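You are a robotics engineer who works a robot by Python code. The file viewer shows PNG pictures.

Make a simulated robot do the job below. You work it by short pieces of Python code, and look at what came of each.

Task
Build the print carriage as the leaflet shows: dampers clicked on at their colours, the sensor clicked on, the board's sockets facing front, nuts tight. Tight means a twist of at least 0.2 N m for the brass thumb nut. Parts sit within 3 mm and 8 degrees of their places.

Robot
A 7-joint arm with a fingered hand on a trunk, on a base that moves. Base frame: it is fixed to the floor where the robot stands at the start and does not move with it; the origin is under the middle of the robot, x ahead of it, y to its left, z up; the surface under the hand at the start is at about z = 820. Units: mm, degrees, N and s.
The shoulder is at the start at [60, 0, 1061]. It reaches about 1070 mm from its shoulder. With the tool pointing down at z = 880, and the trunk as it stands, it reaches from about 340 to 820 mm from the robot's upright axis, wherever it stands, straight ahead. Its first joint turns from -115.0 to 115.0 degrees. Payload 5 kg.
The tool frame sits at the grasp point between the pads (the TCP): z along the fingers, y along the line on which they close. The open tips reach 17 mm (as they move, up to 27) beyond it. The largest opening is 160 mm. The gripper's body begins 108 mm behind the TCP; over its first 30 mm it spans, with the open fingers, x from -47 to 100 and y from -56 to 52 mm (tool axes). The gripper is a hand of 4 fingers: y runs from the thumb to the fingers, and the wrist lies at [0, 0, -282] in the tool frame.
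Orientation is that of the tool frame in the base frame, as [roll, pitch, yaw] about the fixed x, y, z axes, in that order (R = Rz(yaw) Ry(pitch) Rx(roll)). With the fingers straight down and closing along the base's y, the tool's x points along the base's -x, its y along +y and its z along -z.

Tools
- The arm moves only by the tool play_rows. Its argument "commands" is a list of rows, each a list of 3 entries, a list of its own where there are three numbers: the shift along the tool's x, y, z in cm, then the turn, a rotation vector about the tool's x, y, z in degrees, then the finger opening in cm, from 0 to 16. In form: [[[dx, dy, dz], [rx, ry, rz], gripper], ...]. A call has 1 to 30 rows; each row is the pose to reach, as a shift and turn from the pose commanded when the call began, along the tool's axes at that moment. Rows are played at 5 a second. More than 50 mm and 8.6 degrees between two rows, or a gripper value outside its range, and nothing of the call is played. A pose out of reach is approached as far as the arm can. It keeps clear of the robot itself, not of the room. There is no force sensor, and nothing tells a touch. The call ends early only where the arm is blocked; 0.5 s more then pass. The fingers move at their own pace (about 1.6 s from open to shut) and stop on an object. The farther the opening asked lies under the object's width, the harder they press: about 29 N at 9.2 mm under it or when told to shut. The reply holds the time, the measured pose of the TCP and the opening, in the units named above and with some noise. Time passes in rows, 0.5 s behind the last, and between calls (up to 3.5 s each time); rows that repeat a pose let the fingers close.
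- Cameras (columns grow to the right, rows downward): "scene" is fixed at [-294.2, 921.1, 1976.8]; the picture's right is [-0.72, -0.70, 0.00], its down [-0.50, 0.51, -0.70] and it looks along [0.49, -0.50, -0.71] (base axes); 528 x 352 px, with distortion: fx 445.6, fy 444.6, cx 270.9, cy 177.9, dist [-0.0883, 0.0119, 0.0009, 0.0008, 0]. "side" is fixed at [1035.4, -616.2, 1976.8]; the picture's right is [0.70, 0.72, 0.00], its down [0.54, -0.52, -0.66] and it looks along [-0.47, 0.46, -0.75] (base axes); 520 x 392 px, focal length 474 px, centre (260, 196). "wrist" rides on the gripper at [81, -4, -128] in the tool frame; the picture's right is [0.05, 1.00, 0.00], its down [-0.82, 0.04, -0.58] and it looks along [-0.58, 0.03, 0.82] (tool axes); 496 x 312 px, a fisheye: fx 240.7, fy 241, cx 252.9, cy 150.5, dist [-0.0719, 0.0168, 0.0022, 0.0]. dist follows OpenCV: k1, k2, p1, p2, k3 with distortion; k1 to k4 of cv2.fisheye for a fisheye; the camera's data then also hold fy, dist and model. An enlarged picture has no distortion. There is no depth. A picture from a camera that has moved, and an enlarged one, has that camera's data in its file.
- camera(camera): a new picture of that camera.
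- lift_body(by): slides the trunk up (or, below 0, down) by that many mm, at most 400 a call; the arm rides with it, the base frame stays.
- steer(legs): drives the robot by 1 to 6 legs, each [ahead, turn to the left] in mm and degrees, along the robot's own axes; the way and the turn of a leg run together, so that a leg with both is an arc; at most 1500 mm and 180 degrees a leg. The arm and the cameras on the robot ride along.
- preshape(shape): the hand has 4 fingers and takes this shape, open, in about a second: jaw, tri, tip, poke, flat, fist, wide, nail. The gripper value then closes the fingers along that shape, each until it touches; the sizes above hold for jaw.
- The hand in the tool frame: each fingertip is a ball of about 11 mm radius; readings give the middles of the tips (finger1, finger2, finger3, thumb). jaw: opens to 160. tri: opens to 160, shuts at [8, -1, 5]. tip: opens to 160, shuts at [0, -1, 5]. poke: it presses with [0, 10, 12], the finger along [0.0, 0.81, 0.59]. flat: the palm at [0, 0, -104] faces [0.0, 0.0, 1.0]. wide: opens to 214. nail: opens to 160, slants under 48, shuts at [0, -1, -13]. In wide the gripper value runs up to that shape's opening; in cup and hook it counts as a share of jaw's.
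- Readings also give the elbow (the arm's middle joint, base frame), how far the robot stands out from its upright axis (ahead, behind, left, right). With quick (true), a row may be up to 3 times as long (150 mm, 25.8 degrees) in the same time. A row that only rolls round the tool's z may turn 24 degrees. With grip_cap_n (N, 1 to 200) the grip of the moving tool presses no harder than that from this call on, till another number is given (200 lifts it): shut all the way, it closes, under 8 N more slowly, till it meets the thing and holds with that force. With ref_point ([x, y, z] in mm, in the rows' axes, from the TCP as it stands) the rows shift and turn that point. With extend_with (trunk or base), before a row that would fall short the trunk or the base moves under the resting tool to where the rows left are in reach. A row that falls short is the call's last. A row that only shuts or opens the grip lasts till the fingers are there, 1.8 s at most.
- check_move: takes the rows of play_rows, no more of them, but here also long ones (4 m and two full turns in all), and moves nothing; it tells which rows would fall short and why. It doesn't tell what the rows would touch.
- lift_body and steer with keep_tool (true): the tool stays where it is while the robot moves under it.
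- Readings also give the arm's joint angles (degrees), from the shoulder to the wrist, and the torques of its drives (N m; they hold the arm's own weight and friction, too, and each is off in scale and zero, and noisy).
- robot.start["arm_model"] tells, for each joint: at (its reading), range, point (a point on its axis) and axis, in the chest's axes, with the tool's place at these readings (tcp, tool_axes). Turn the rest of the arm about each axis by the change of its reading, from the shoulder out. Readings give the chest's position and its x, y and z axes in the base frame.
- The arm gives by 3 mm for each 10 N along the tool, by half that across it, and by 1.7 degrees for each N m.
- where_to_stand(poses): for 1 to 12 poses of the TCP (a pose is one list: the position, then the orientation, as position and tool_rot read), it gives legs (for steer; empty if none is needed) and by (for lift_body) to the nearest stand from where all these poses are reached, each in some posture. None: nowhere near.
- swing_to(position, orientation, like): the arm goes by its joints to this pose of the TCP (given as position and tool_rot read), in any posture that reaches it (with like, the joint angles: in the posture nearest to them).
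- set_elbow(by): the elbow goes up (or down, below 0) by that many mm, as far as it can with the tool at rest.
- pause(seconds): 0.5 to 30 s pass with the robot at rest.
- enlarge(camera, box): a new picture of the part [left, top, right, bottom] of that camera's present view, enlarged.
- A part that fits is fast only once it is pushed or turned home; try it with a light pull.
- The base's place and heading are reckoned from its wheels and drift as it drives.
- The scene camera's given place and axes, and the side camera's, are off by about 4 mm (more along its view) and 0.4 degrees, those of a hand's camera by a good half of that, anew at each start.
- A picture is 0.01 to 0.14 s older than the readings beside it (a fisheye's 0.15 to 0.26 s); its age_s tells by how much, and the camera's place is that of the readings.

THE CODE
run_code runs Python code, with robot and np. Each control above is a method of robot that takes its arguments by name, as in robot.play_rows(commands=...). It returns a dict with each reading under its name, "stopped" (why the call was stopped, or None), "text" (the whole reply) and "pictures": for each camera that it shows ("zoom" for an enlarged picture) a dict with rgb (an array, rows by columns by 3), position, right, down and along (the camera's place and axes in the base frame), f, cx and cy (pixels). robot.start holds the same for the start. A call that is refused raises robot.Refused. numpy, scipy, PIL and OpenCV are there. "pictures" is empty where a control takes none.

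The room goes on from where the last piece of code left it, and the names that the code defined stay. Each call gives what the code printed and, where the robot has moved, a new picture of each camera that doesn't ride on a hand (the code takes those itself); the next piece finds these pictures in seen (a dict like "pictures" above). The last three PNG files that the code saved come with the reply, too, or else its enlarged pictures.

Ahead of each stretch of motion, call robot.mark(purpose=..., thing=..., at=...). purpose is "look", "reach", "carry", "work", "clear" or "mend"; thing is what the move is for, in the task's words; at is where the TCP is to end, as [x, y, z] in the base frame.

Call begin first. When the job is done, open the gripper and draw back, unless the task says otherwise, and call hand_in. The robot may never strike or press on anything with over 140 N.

Request:
begin()

```text
The code runs in /workdir/runs/start0.
clock: 0.0
position: [345.7, -396.5, 1169.0]
tool_rot: [-180.0, 0.1, 180.0]
grip_width: 160.5
shape: jaw
fingertips: [[29.7, 89.8, 7.4], [0.0, 89.8, 7.5], [-29.6, 90.4, 7.4], [0.0, -92.2, 4.3]]
joint angles: [83.2, 9.3, 33.5, 86.0, -37.9, 104.2, -172.5]
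joint torques: [0.35, -16.12, 0.6, -11.79, 0.01, 0.05, -0.09]
elbow: [90.8, -91.6, 1436.9]
trunk travel left (down, up): [-670.0, 320.0]
robot x, y, heading: [-2.2, 0.8, 0.1]
stands out: [407.0, 302.0, 345.0, 504.0]
chest position: [0.2, -0.2, 1059.3]
chest axes: [[1.0, 0.0, 0.0], [0.0, 1.0, 0.0001], [0.0, -0.0001, 1.0]]
at 0 s; pictures: scene, side
```

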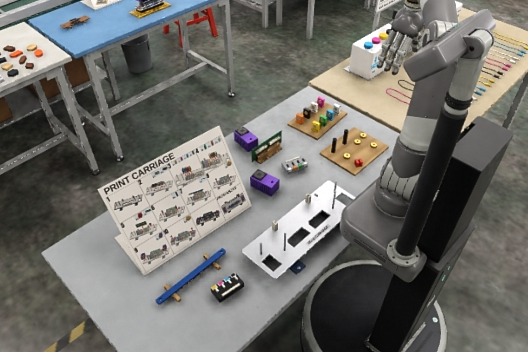

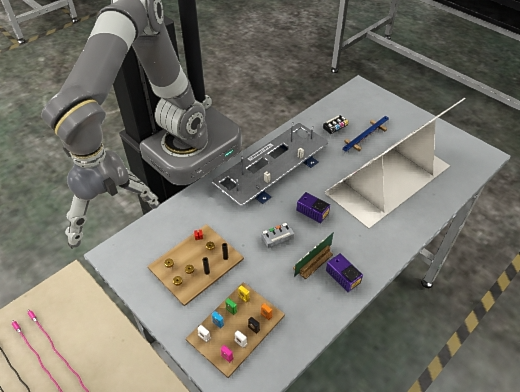

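```python
import numpy as np, json
from PIL import Image
print({k:(v if k not in('pictures',) else list(v)) for k,v in robot.start.items() if k!='text'})
r=robot.enlarge(camera='scene',box=[90,115,265,285])
z=r['pictures']['zoom']
print(z['rgb'].shape,{k:v for k,v in z.items() if k!='rgb'})
```

```text
{'stopped': None, 'clock': 0.0, 'position': [345.7, -396.5, 1169.0], 'tool_rot': [-180.0, 0.1, 180.0], 'grip_width': 160.5, 'shape': 'jaw', 'fingertips': [[29.7, 89.8, 7.4], [0.0, 89.8, 7.5], [-29.6, 90.4, 7.4], [0.0, -92.2, 4.3]], 'joint angles': [83.2, 9.3, 33.5, 86.0, -37.9, 104.2, -172.5], 'joint torques': [0.35, -16.12, 0.6, -11.79, 0.01, 0.05, -0.09], 'elbow': [90.8, -91.6, 1436.9], 'trunk travel left (down, up)': [-670.0, 320.0], 'robot x, y, heading': [-2.2, 0.8, 0.1], 'stands out': [407.0, 302.0, 345.0, 504.0], 'chest position': [0.2, -0.2, 1059.3], 'chest axes': [[1.0, 0.0, 0.0], [0.0, 1.0, 0.0001], [0.0, -0.0001, 1.0]], 'pictures': ['scene', 'wrist', 'side'], 'arm_model': {'at': [83.25, 9.31, 33.54, 86.0, -37.89, 104.25, -172.46], 'range': [[-112.0, 112.0], [-18.0, 155.0], [-147.0, 147.0], [2.0, 147.0], [-164.0, 164.0], [-164.0, 164.0], [-172.0, 172.0]], 'point': [[60.0, 0.1, -99.9], [60.0, 0.1, 0.1], [62.2, -18.6, 114.6], [92.8, -91.8, 376.5], [173.0, -191.8, 407.6], [345.4, -395.3, 390.1], [345.4, -395.3, 320.1]], 'axis': [[0.0, -0.0001, -1.0], [0.9931, 0.1176, 0.0], [0.019, -0.1606, 0.9868], [0.7636, 0.6395, 0.0894], [0.6451, -0.7612, -0.0655], [0.8584, 0.1135, -0.5003], [-0.0001, -0.0002, -1.0]], 'slides': [False, False, False, False, False, False, False], 'tcp': [345.4, -395.4, 108.3], 'tool_axes': [[-1.0, 0.0001, 0.0001], [0.0001, 1.0, -0.0002], [-0.0001, -0.0002, -1.0]]}}
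(354, 528, 3) {'position': array([-294.2,  921.1, 1976.8]), 'right': array([-0.7186, -0.6954,  0.    ]), 'down': array([-0.4964,  0.513 , -0.7003]), 'along': array([ 0.487 , -0.5032, -0.7138]), 'f': 908.5, 'cx': 458.2, 'cy': 130.9, 'age_s': 0.044}
at 0 s; pictures: 002_zoom.png
```

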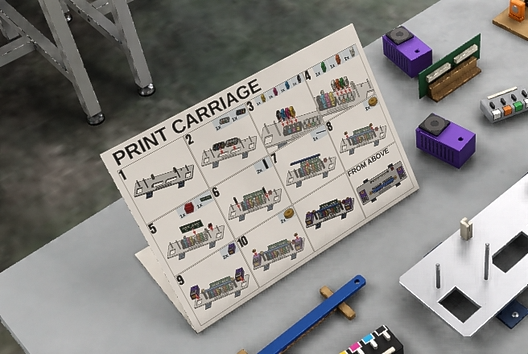

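```python
import cv2
def zoom(cam,box):
    return robot.enlarge(camera=cam,box=[float(b) for b in box])['pictures']['zoom']
def save(a,name,s=1):
    im=Image.fromarray(np.ascontiguousarray(a))
    if s!=1: im=im.resize((int(im.width*s),int(im.height*s)),Image.LANCZOS)
    im.save(name)
def proj(p,P):
    P=np.asarray(P,float); d=P-np.array(p['position'])
    x=d@np.array(p['right']); y=d@np.array(p['down']); zz=d@np.array(p['along'])
    return np.stack([p['cx']+p['f']*x/zz,p['cy']+p['f']*y/zz],-1)
def ray(p,u,v):
    d=np.array(p['along'])+np.array(p['right'])*(u-p['cx'])/p['f']+np.array(p['down'])*(v-p['cy'])/p['f']
    return np.array(p['position'],float),d/np.linalg.norm(d)
def onz(p,u,v,z):
    o,d=ray(p,u,v); return o+d*(z-o[2])/d[2]
def tri(*rays):
    A=np.zeros((3,3));b=np.zeros(3)
    for o,d in rays:
        M=np.eye(3)-np.outer(d,d);A+=M;b+=M@o
    P=np.linalg.solve(A,b)
    return P,[round(float(np.linalg.norm(np.cross(P-o,d))),1) for o,d in rays]
Z={}
for i,b in enumerate([[100,160,180,213],[160,130,240,183],[108,200,188,253]]):
    Z[i]=zoom('scene',b); save(Z[i]['rgb'],f'l{i}.png',2)
```

```text
at 0 s; pictures: l0.png, l1.png, l2.png
```

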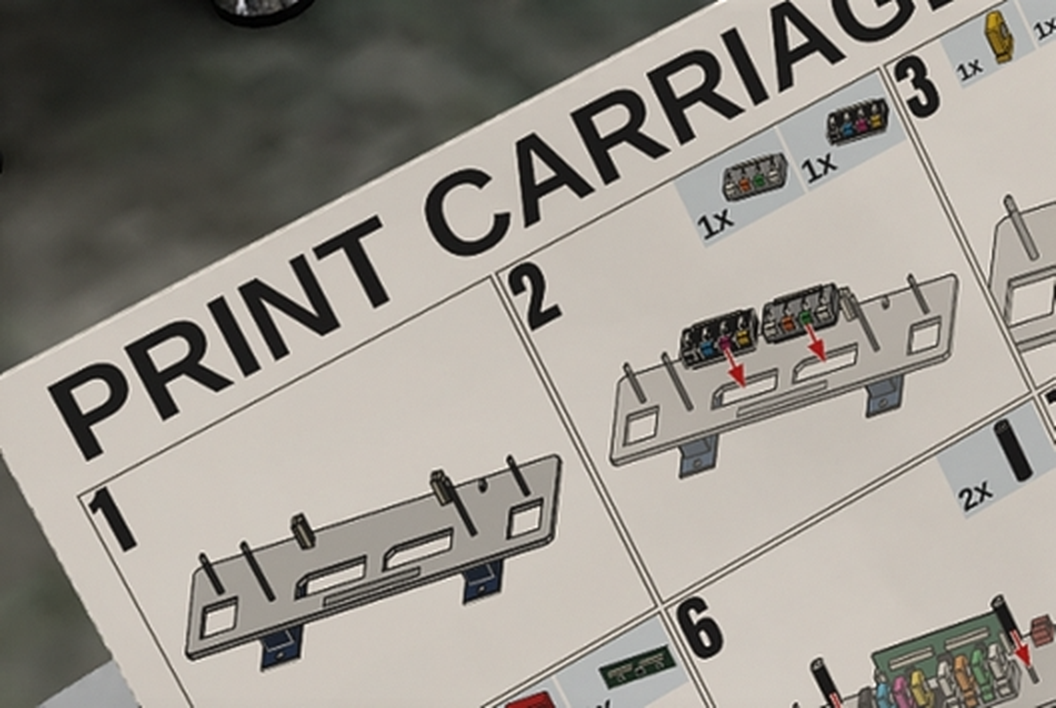

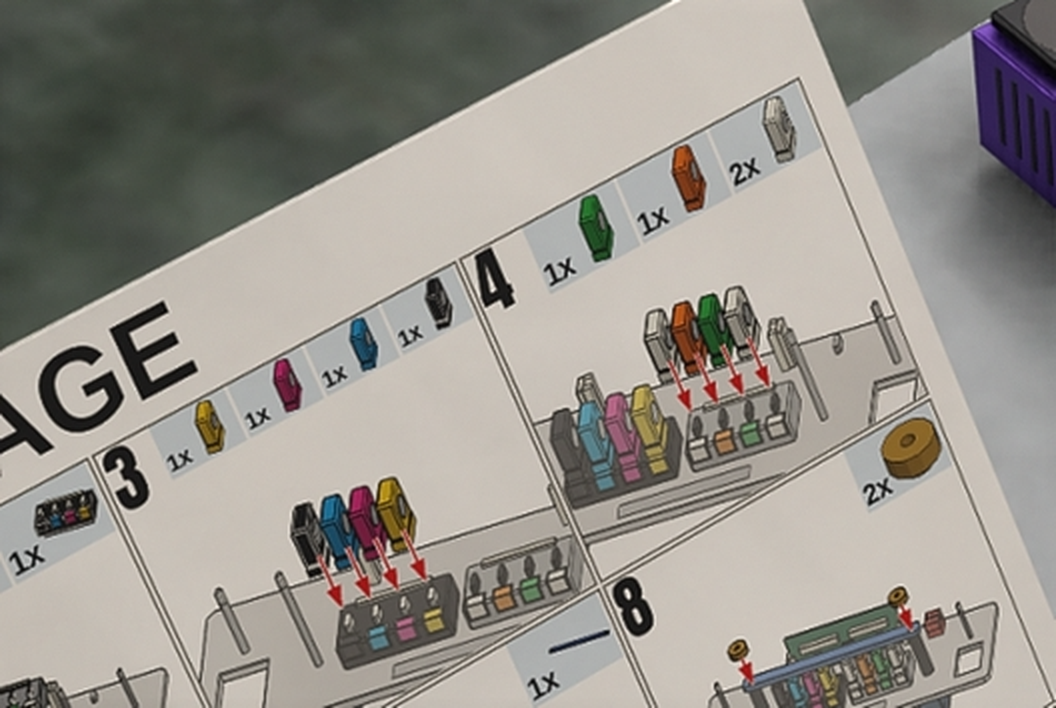

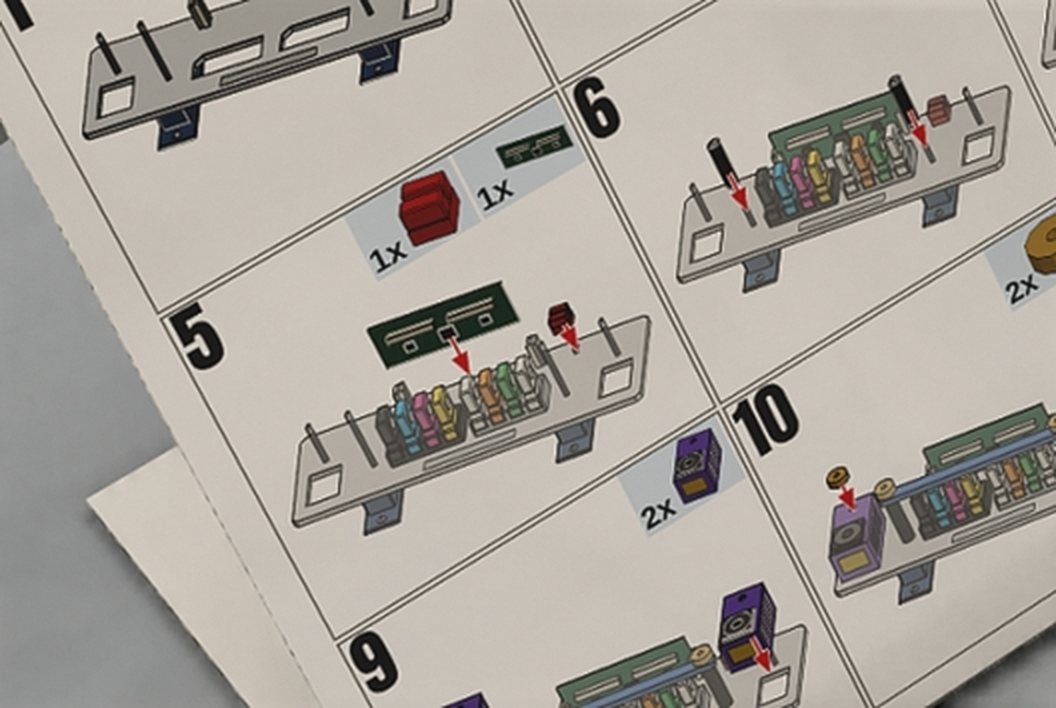

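```python
for i,b in enumerate([[180,160,260,213],[125,228,205,281],[185,185,255,232]]):
    Z[i]=zoom('scene',b); save(Z[i]['rgb'],f'l{i}.png',2)
```

```text
at 0 s; pictures: l0.png, l1.png, l2.png
```

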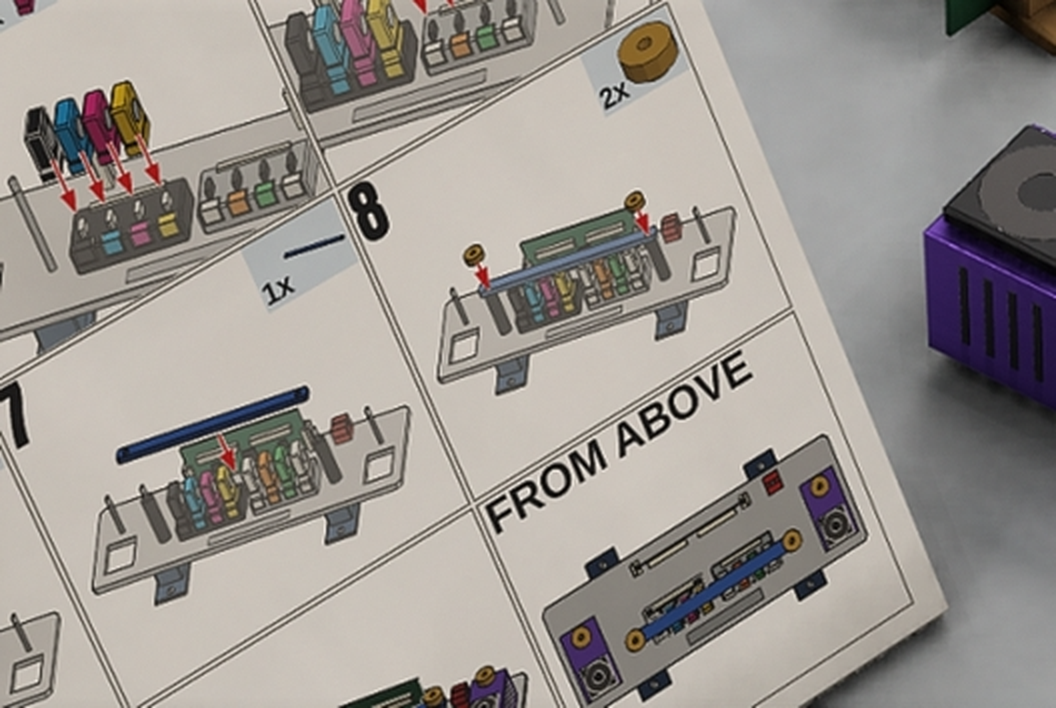

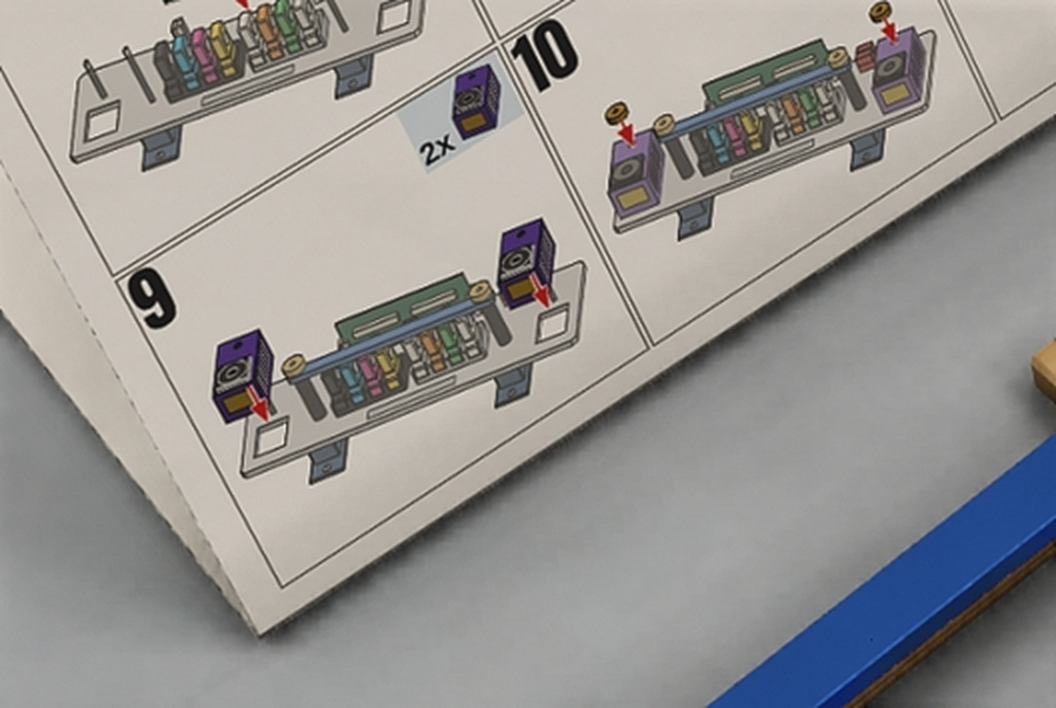

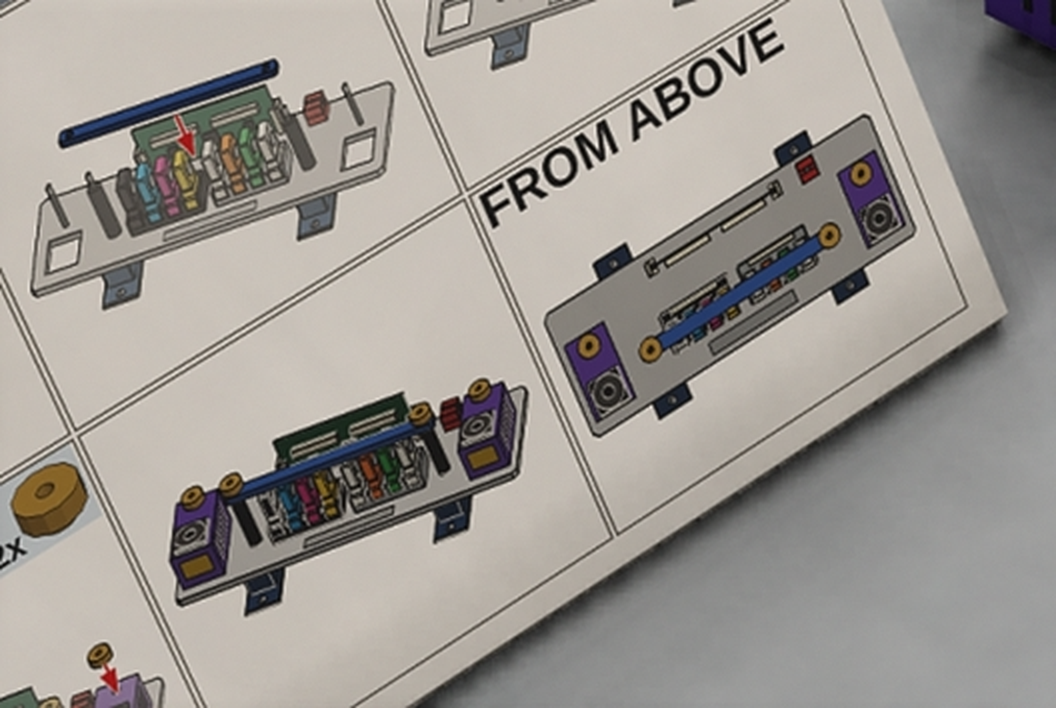

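```python
for i,(c,b) in enumerate([('scene',[230,175,370,285]),('side',[205,115,335,215]),('side',[140,215,300,385])]):
    Z[i]=zoom(c,b); save(Z[i]['rgb'],f'l{i}.png',2)
```

```text
at 0 s; pictures: l0.png, l1.png, l2.png
```

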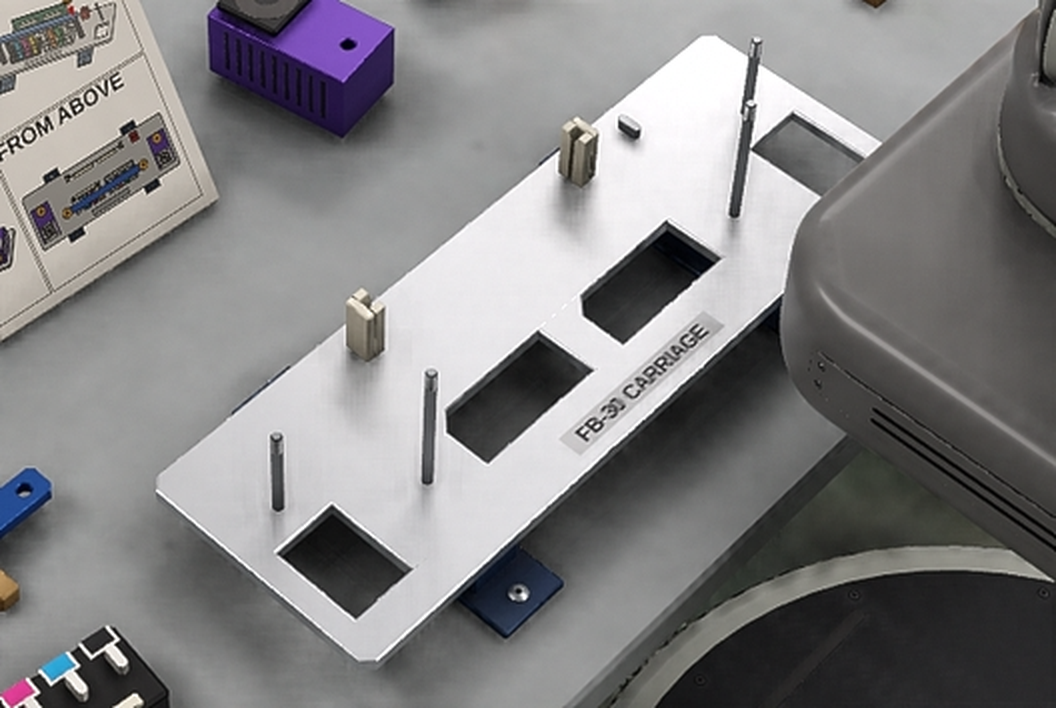

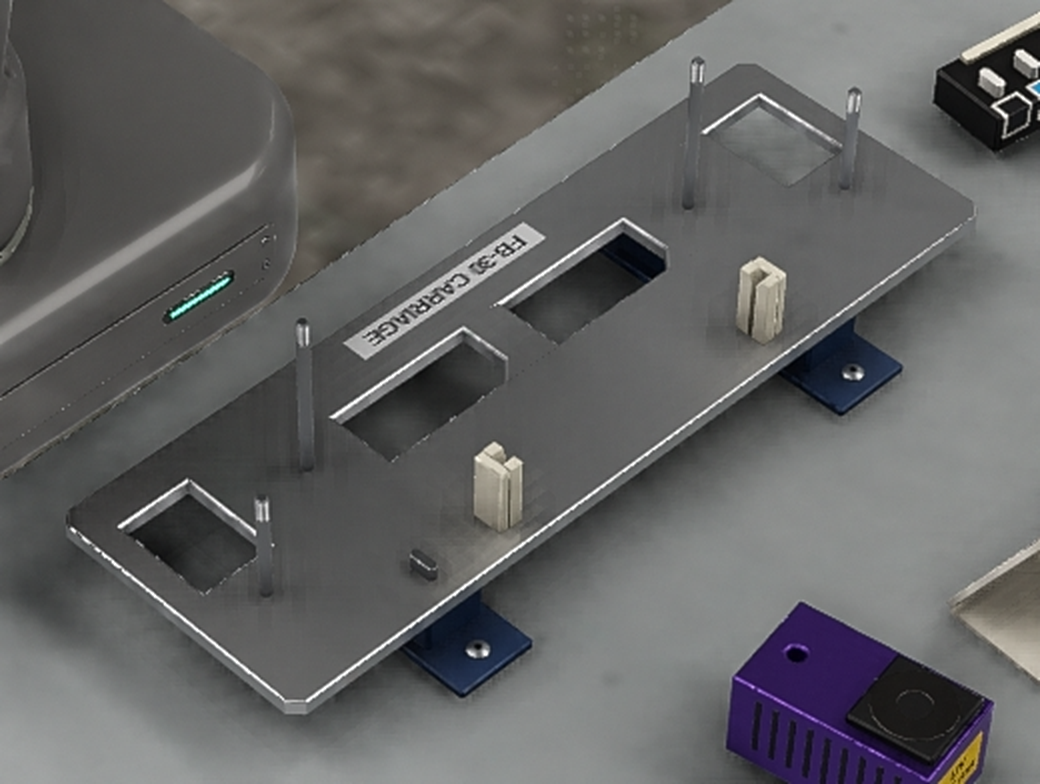

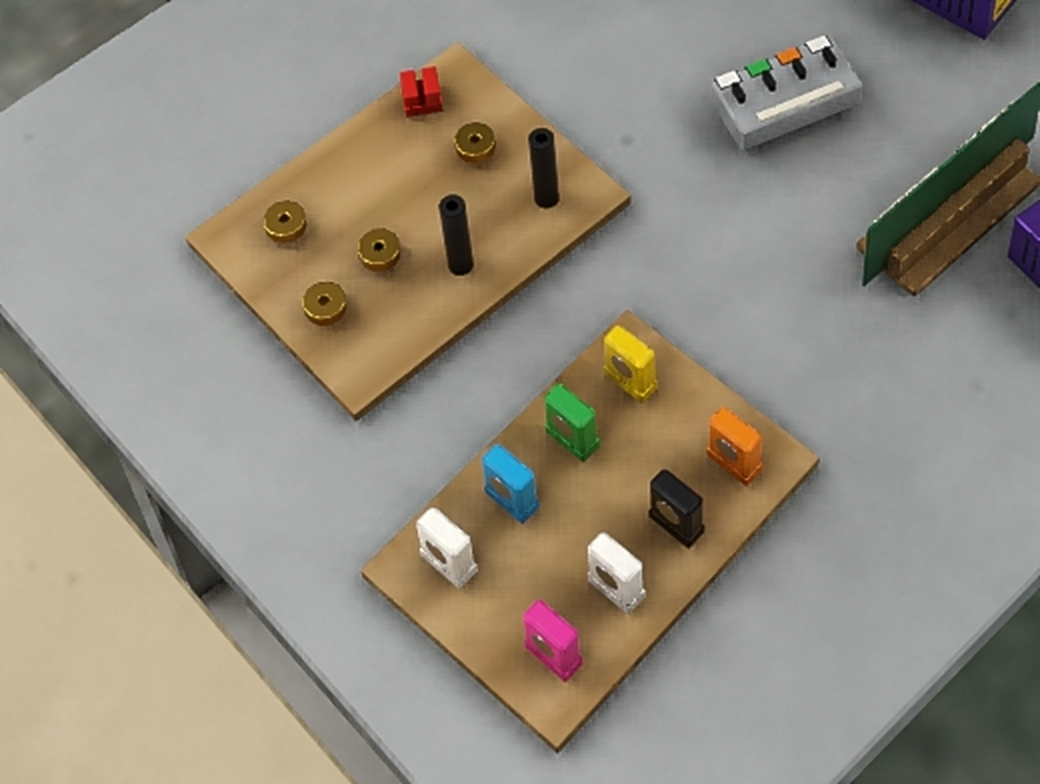

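```python
for i,(c,b) in enumerate([('scene',[150,240,255,312]),('scene',[228,118,318,200]),('side',[315,100,400,164])]):
    Z[i]=zoom(c,b); save(Z[i]['rgb'],f'l{i}.png',2)
```

```text
at 0 s; pictures: l0.png, l1.png, l2.png
```

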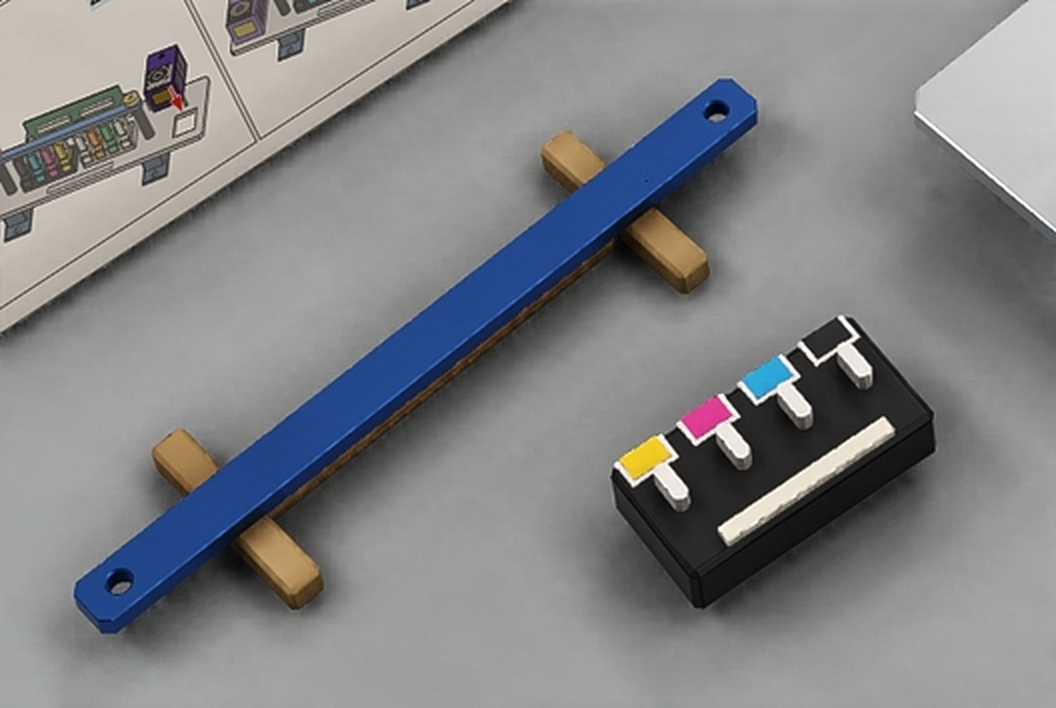

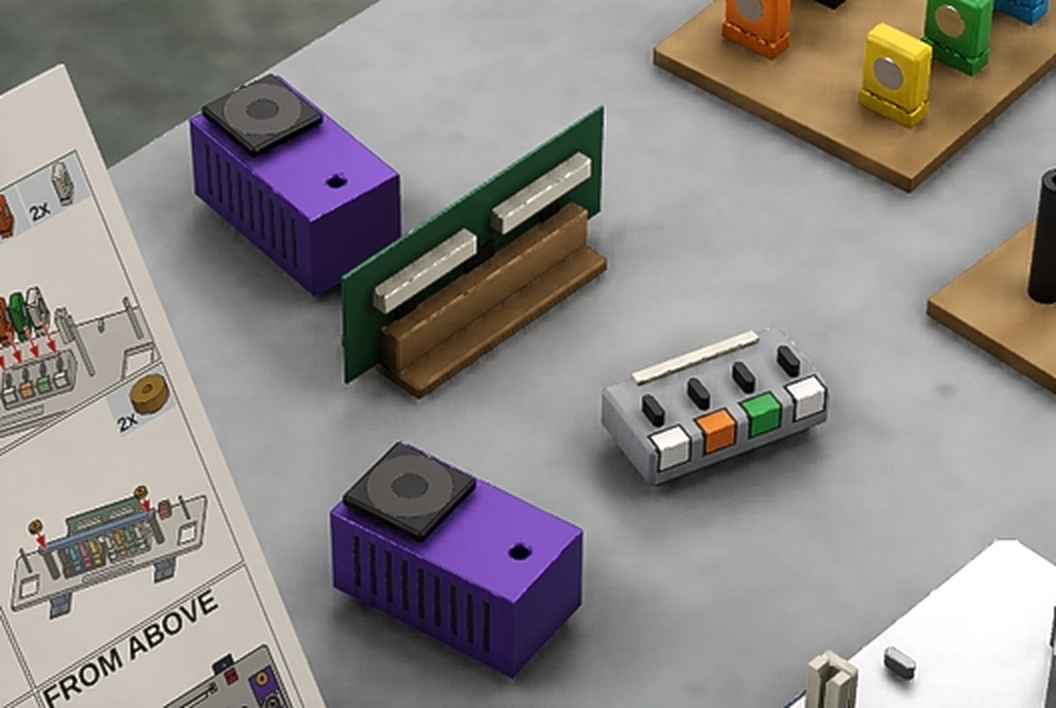

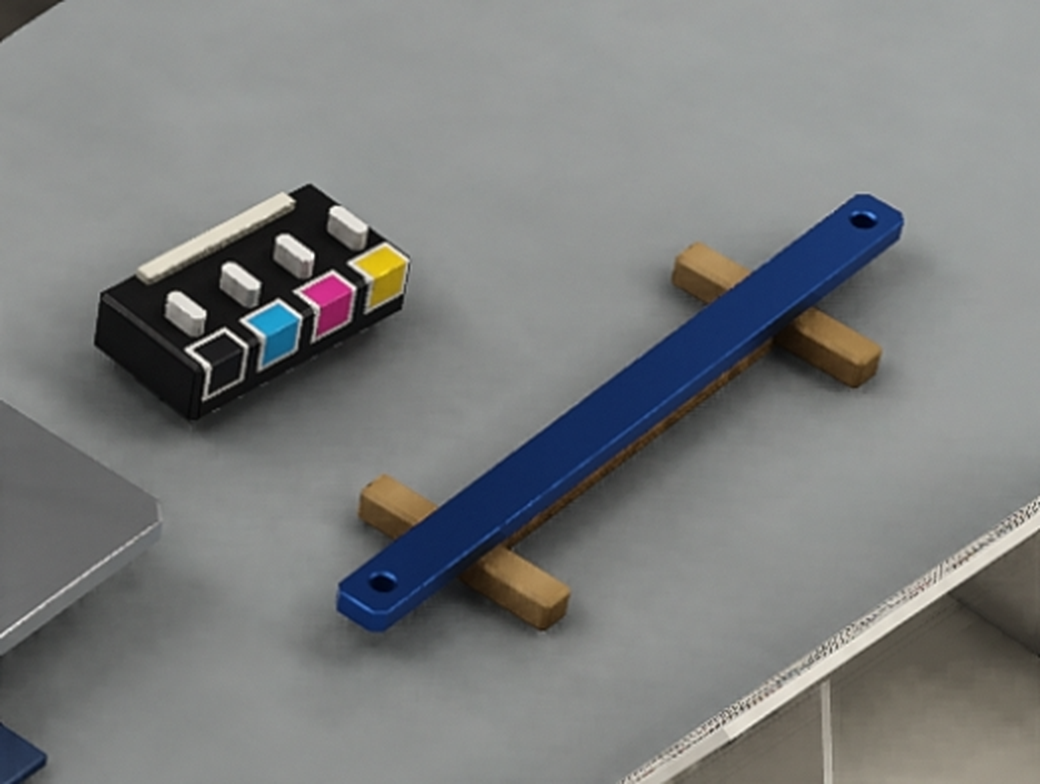

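```python
for i,(c,b) in enumerate([('scene',[283,88,393,180]),('side',[255,185,375,295])]):
    Z[i]=zoom(c,b); save(Z[i]['rgb'],f'l{i}.png',2)
w=robot.camera(camera='wrist')['pictures']['wrist']
print({k:v for k,v in w.items() if k!='rgb'})
save(w['rgb'],'l2.png',2)
```

```text
{'position': array([ 262.8, -400.3, 1297.2]), 'right': array([-5.120e-02,  9.987e-01,  9.000e-04]), 'down': array([0.8149, 0.0413, 0.5782]), 'along': array([ 0.5774,  0.0303, -0.8159]), 'f': 240.7, 'cx': 252.9, 'cy': 150.5, 'fy': 241.0, 'dist': array([-0.0719,  0.0168,  0.0022,  0.    ]), 'model': 'fisheye', 'age_s': 0.16}
at 0 s; pictures: l0.png, l1.png, l2.png
```

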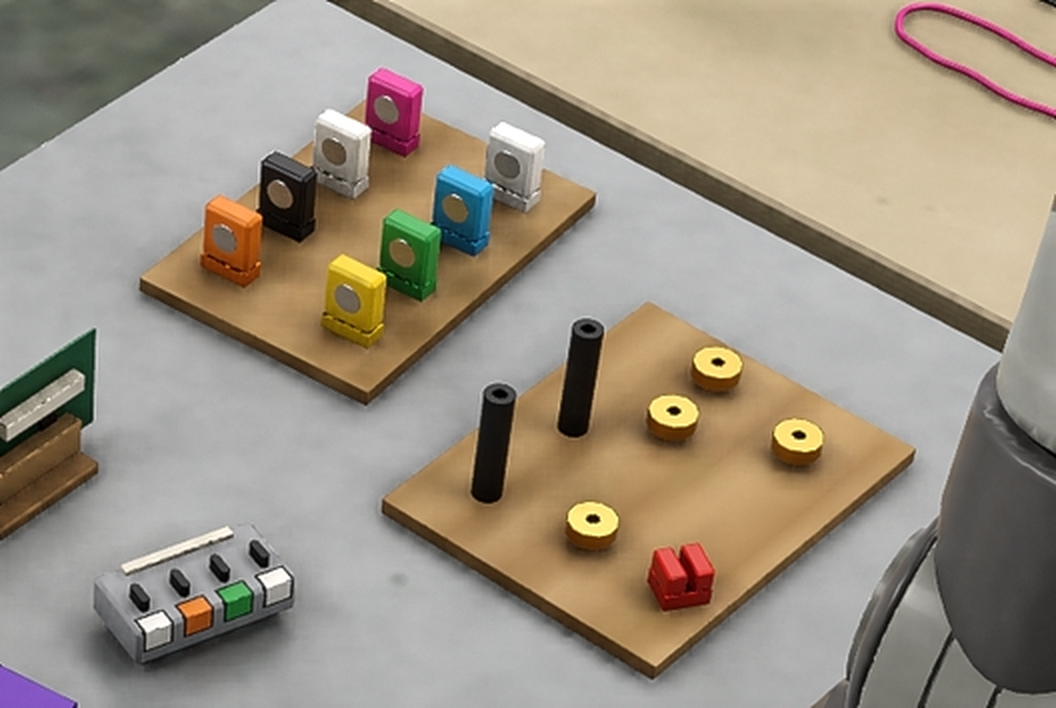

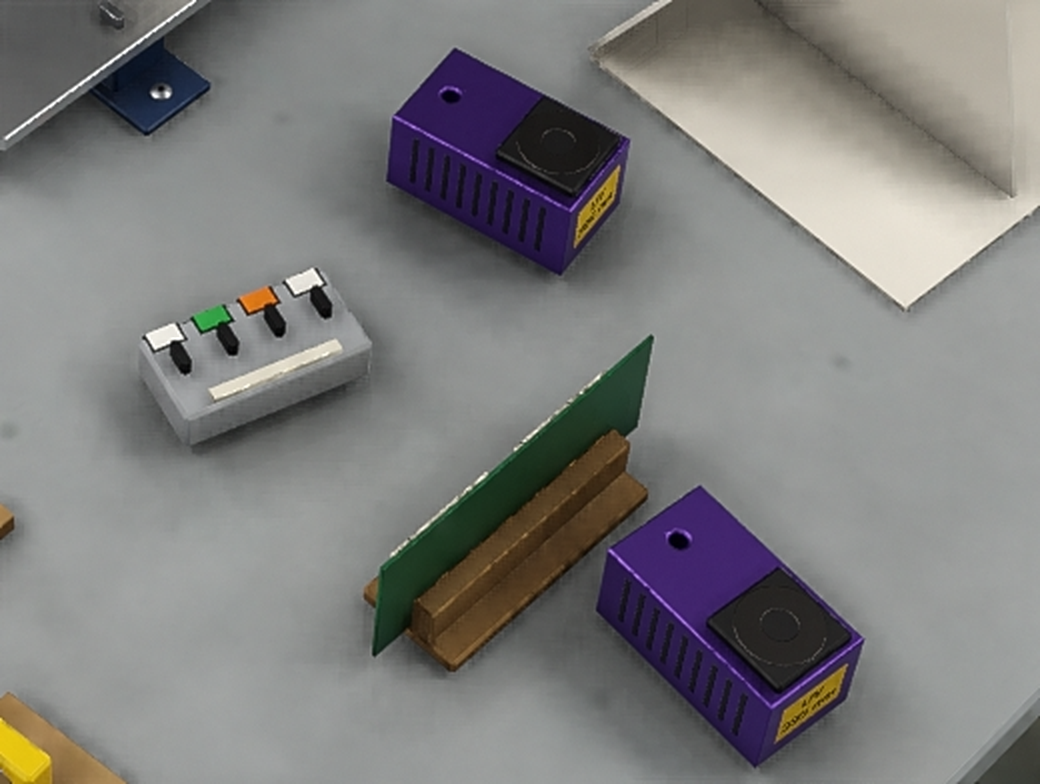

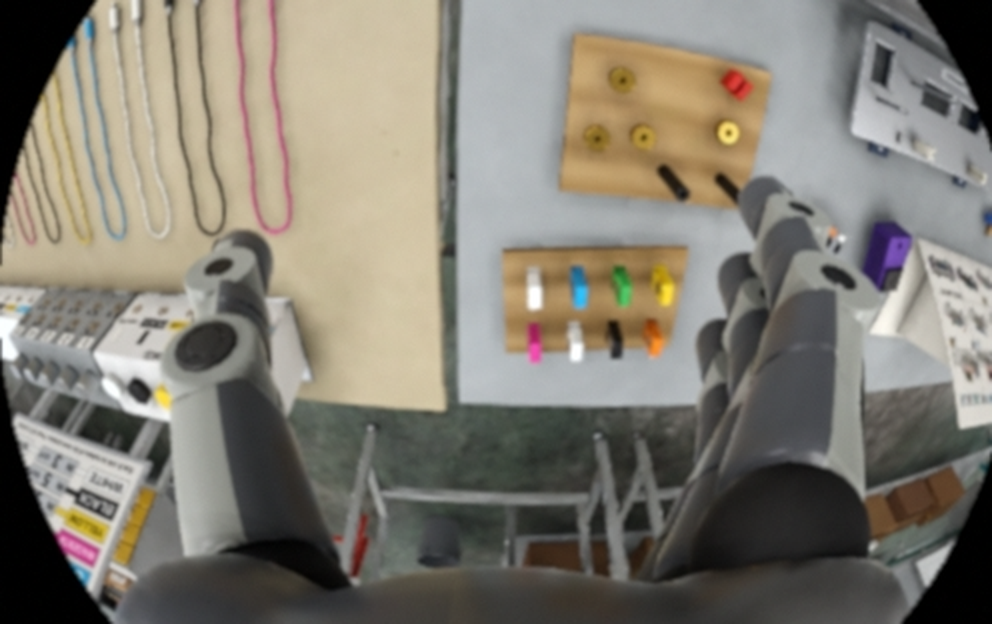

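```python
import time, pickle
t=time.time()
for c,b in [('scene',[230,175,318,234]),('scene',[230,175,290,215]),('side',[205,115,291,180]),('wrist',[270,10,390,110]),('wrist',[200,100,300,200])]:
    z=zoom(c,b); print(c,z['rgb'].shape,{k:v for k,v in z.items() if k!='rgb'})
print(time.time()-t)
for c in ['scene','side']:
    print({k:v for k,v in robot.start['pictures'][c].items() if k!='rgb'})
```

```text
scene (354, 528, 3) {'position': array([-294.2,  921.1, 1976.8]), 'right': array([-0.7186, -0.6954,  0.    ]), 'down': array([-0.4964,  0.513 , -0.7003]), 'along': array([ 0.487 , -0.5032, -0.7138]), 'f': 2665.9, 'cx': 245.4, 'cy': 17.1, 'age_s': 0.044}
scene (354, 528, 3) {'position': array([-294.2,  921.1, 1976.8]), 'right': array([-0.7186, -0.6954,  0.    ]), 'down': array([-0.4964,  0.513 , -0.7003]), 'along': array([ 0.487 , -0.5032, -0.7138]), 'f': 3917.6, 'cx': 359.8, 'cy': 26.1, 'age_s': 0.044}
side (392, 520, 3) {'position': array([1035.4, -616.2, 1976.8]), 'right': array([0.6966, 0.7175, 0.    ]), 'down': array([ 0.5397, -0.5239, -0.659 ]), 'along': array([-0.4728,  0.459 , -0.7521]), 'f': 2860.8, 'cx': 332.4, 'cy': 488.5, 'age_s': 0.03}
wrist (496, 496, 3) {'position': array([ 262.8, -400.3, 1297.2]), 'right': array([-5.120e-02,  9.987e-01,  9.000e-04]), 'down': array([0.8149, 0.0413, 0.5782]), 'along': array([ 0.5774,  0.0303, -0.8159]), 'f': 683.7, 'cx': -49.3, 'cy': 585.1, 'age_s': 0.16}
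wrist (496, 496, 3) {'position': array([ 262.8, -400.3, 1297.2]), 'right': array([-5.120e-02,  9.987e-01,  9.000e-04]), 'down': array([0.8149, 0.0413, 0.5782]), 'along': array([ 0.5774,  0.0303, -0.8159]), 'f': 1150.3, 'cx': 262.6, 'cy': 250.5, 'age_s': 0.16}
5.979845762252808
{'position': array([-294.2,  921.1, 1976.8]), 'right': array([-0.7186, -0.6954,  0.    ]), 'down': array([-0.4964,  0.513 , -0.7003]), 'along': array([ 0.487 , -0.5032, -0.7138]), 'f': 445.6, 'cx': 270.9, 'cy': 177.9, 'fy': 444.6, 'dist': array([-0.0883,  0.0119,  0.0009,  0.0008,  0.    ]), 'model': 'radial', 'age_s': 0.044}
{'position': array([1035.4, -616.2, 1976.8]), 'right': array([0.6966, 0.7175, 0.    ]), 'down': array([ 0.5397, -0.5239, -0.659 ]), 'along': array([-0.4728,  0.459 , -0.7521]), 'f': 474.4, 'cx': 260.0, 'cy': 196.0, 'age_s': 0.03}
at 0 s; pictures: 020_zoom.png, 021_zoom.png, 022_zoom.png
```

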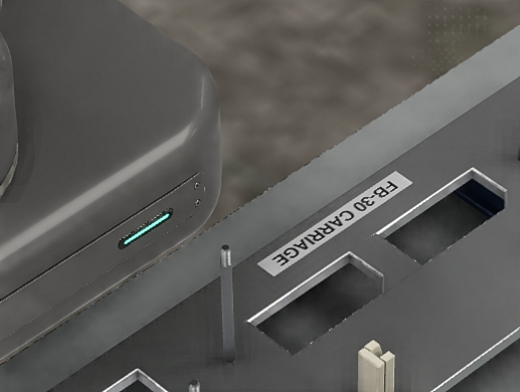

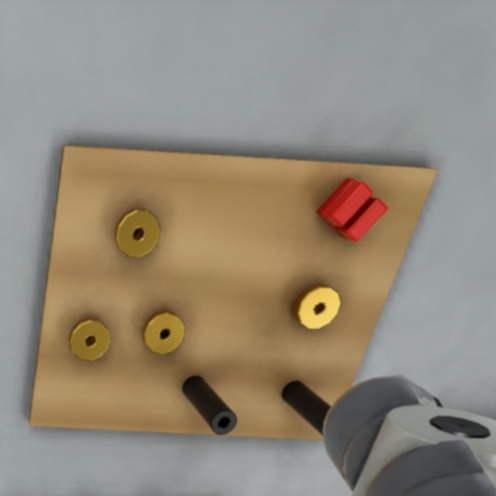

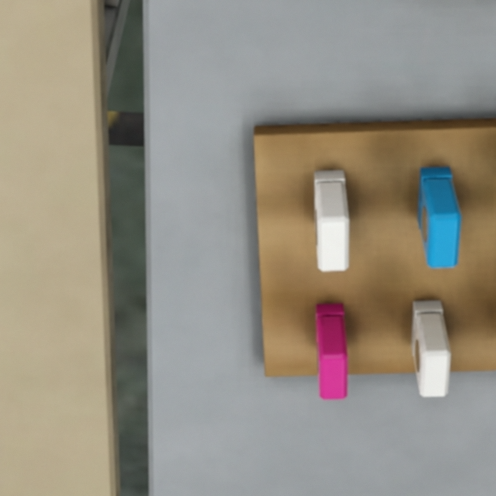

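```python
from PIL import ImageDraw
from scipy.spatial.transform import Rotation as Rot
from scipy.optimize import least_squares
RAW={c:robot.start['pictures'][c] for c in ['scene','side','wrist']}
TILE={'scene':(88,59),'side':(86,65),'wrist':(100,100)}
def mosaic(cam,box,F=None,tile=None):
    tw,th=tile or TILE[cam]
    l,t,r,b=box
    nx=max(1,int(np.ceil((r-l-4)/(tw-4)))); ny=max(1,int(np.ceil((b-t-4)/(th-4))))
    xs=np.linspace(l,r-tw,nx) if nx>1 else [(l+r-tw)/2]
    ys=np.linspace(t,b-th,ny) if ny>1 else [(t+b-th)/2]
    H0,W0=RAW[cam]['rgb'].shape[:2]
    zs=[zoom(cam,[np.clip(x,0,W0-tw),np.clip(y,0,H0-th),np.clip(x,0,W0-tw)+tw,np.clip(y,0,H0-th)+th]) for y in ys for x in xs]
    F=F or {'scene':2670.,'side':2850.,'wrist':1150.}[cam]
    ex=np.array([[(-z['cx'])/z['f'],(-z['cy'])/z['f'],(z['rgb'].shape[1]-z['cx'])/z['f'],(z['rgb'].shape[0]-z['cy'])/z['f']] for z in zs])
    ex=np.clip(ex,-2,2)
    x0,y0=np.floor(ex[:,0].min()*F),np.floor(ex[:,1].min()*F); W=int(ex[:,2].max()*F-x0);H=int(ex[:,3].max()*F-y0)
    acc=np.zeros((H,W,3),np.float32);ws=np.zeros((H,W),np.float32)
    for z in zs:
        s=F/z['f']
        # continuous coords: pixel i covers [i,i+1)
        M=np.array([[s,0,(0.5-z['cx'])*s-x0-0.5],[0,s,(0.5-z['cy'])*s-y0-0.5]])
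        h,w=z['rgb'].shape[:2]
        wt=np.minimum(np.minimum(np.arange(h)+1,h-np.arange(h))[:,None],np.minimum(np.arange(w)+1,w-np.arange(w))[None,:]).astype(np.float32)**2
        a=cv2.warpAffine(z['rgb'].astype(np.float32),M,(W,H),flags=cv2.INTER_CUBIC,borderMode=cv2.BORDER_REPLICATE)
        ww=cv2.warpAffine(wt,M,(W,H))
        acc+=a*ww[...,None];ws+=ww
    p={k:np.array(zs[0][k],float) for k in('position','right','down','along')}
    p.update(rgb=np.clip(acc/np.maximum(ws,1e-6)[...,None],0,255).astype(np.uint8),f=F,cx=-x0,cy=-y0,cam=cam)
    return p
def crop(p,c,h,s,lines=None,pts=None,tick=None,gamma=1.0):
    if np.isscalar(h): h=(h,h)
    x0,y0=int(c[0]-h[0]),int(c[1]-h[1]);W,H=int(2*h[0]),int(2*h[1])
    M=np.array([[s,0,(0.5-x0)*s-0.5],[0,s,(0.5-y0)*s-0.5]])
    a=cv2.warpAffine(p['rgb'],M,(int(W*s),int(H*s)),flags=cv2.INTER_CUBIC if s>=1 else cv2.INTER_AREA)
    if gamma!=1: a=(255*(a/255.)**gamma).astype(np.uint8)
    a=np.ascontiguousarray(a)
    T=lambda q:np.round(((np.asarray(q)-[x0,y0])*s-0.5)*16).astype(np.int32)
    for L in lines or []:
        col=(255,0,0)
        if isinstance(L,tuple): L,col=L
        cv2.polylines(a,[T(L).reshape(-1,1,2)],False,col,1,cv2.LINE_AA,4)
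    for q in (pts if pts is not None else []):
        cv2.circle(a,tuple(int(v) for v in T(q)),32,(255,0,0),1,cv2.LINE_AA,4)
    tick=tick if tick is not None else (10 if s>=5 else 20 if s>=2.5 else 50 if s>=1 else 100)
    if tick:
      for x in range(-(-x0//tick)*tick,x0+W,tick):
        X=int((x-x0)*s);cv2.line(a,(X,0),(X,6),(255,255,0),1);cv2.putText(a,str(x),(X-12,17),0,0.36,(255,255,0),1,cv2.LINE_AA)
      for y in range(-(-y0//tick)*tick,y0+H,tick):
        Y=int((y-y0)*s);cv2.line(a,(0,Y),(6,Y),(255,255,0),1);cv2.putText(a,str(y),(8,Y+4),0,0.36,(255,255,0),1,cv2.LINE_AA)
    return a
t=time.time()
SC=mosaic('scene',[140,85,400,315]); SD=mosaic('side',[135,100,400,390])
W0=mosaic('wrist',[220,0,496,200])
print(time.time()-t,[ (p['rgb'].shape,p['cx'],p['cy']) for p in (SC,SD,W0)])
pickle.dump((SC,SD,W0),open('mos0.pkl','wb'))
save(SC['rgb'],'l0.png');save(SD['rgb'],'l1.png');save(W0['rgb'],'l2.png',0.5)
```

```text
60.901103496551514 [((1402, 1589, 3), np.float64(801.0), np.float64(566.0)), ((1742, 1593, 3), np.float64(752.0), np.float64(577.0)), ((2987, 2520, 3), np.float64(220.0), np.float64(2300.0))]
at 0 s; pictures: l0.png, l1.png, l2.png
```

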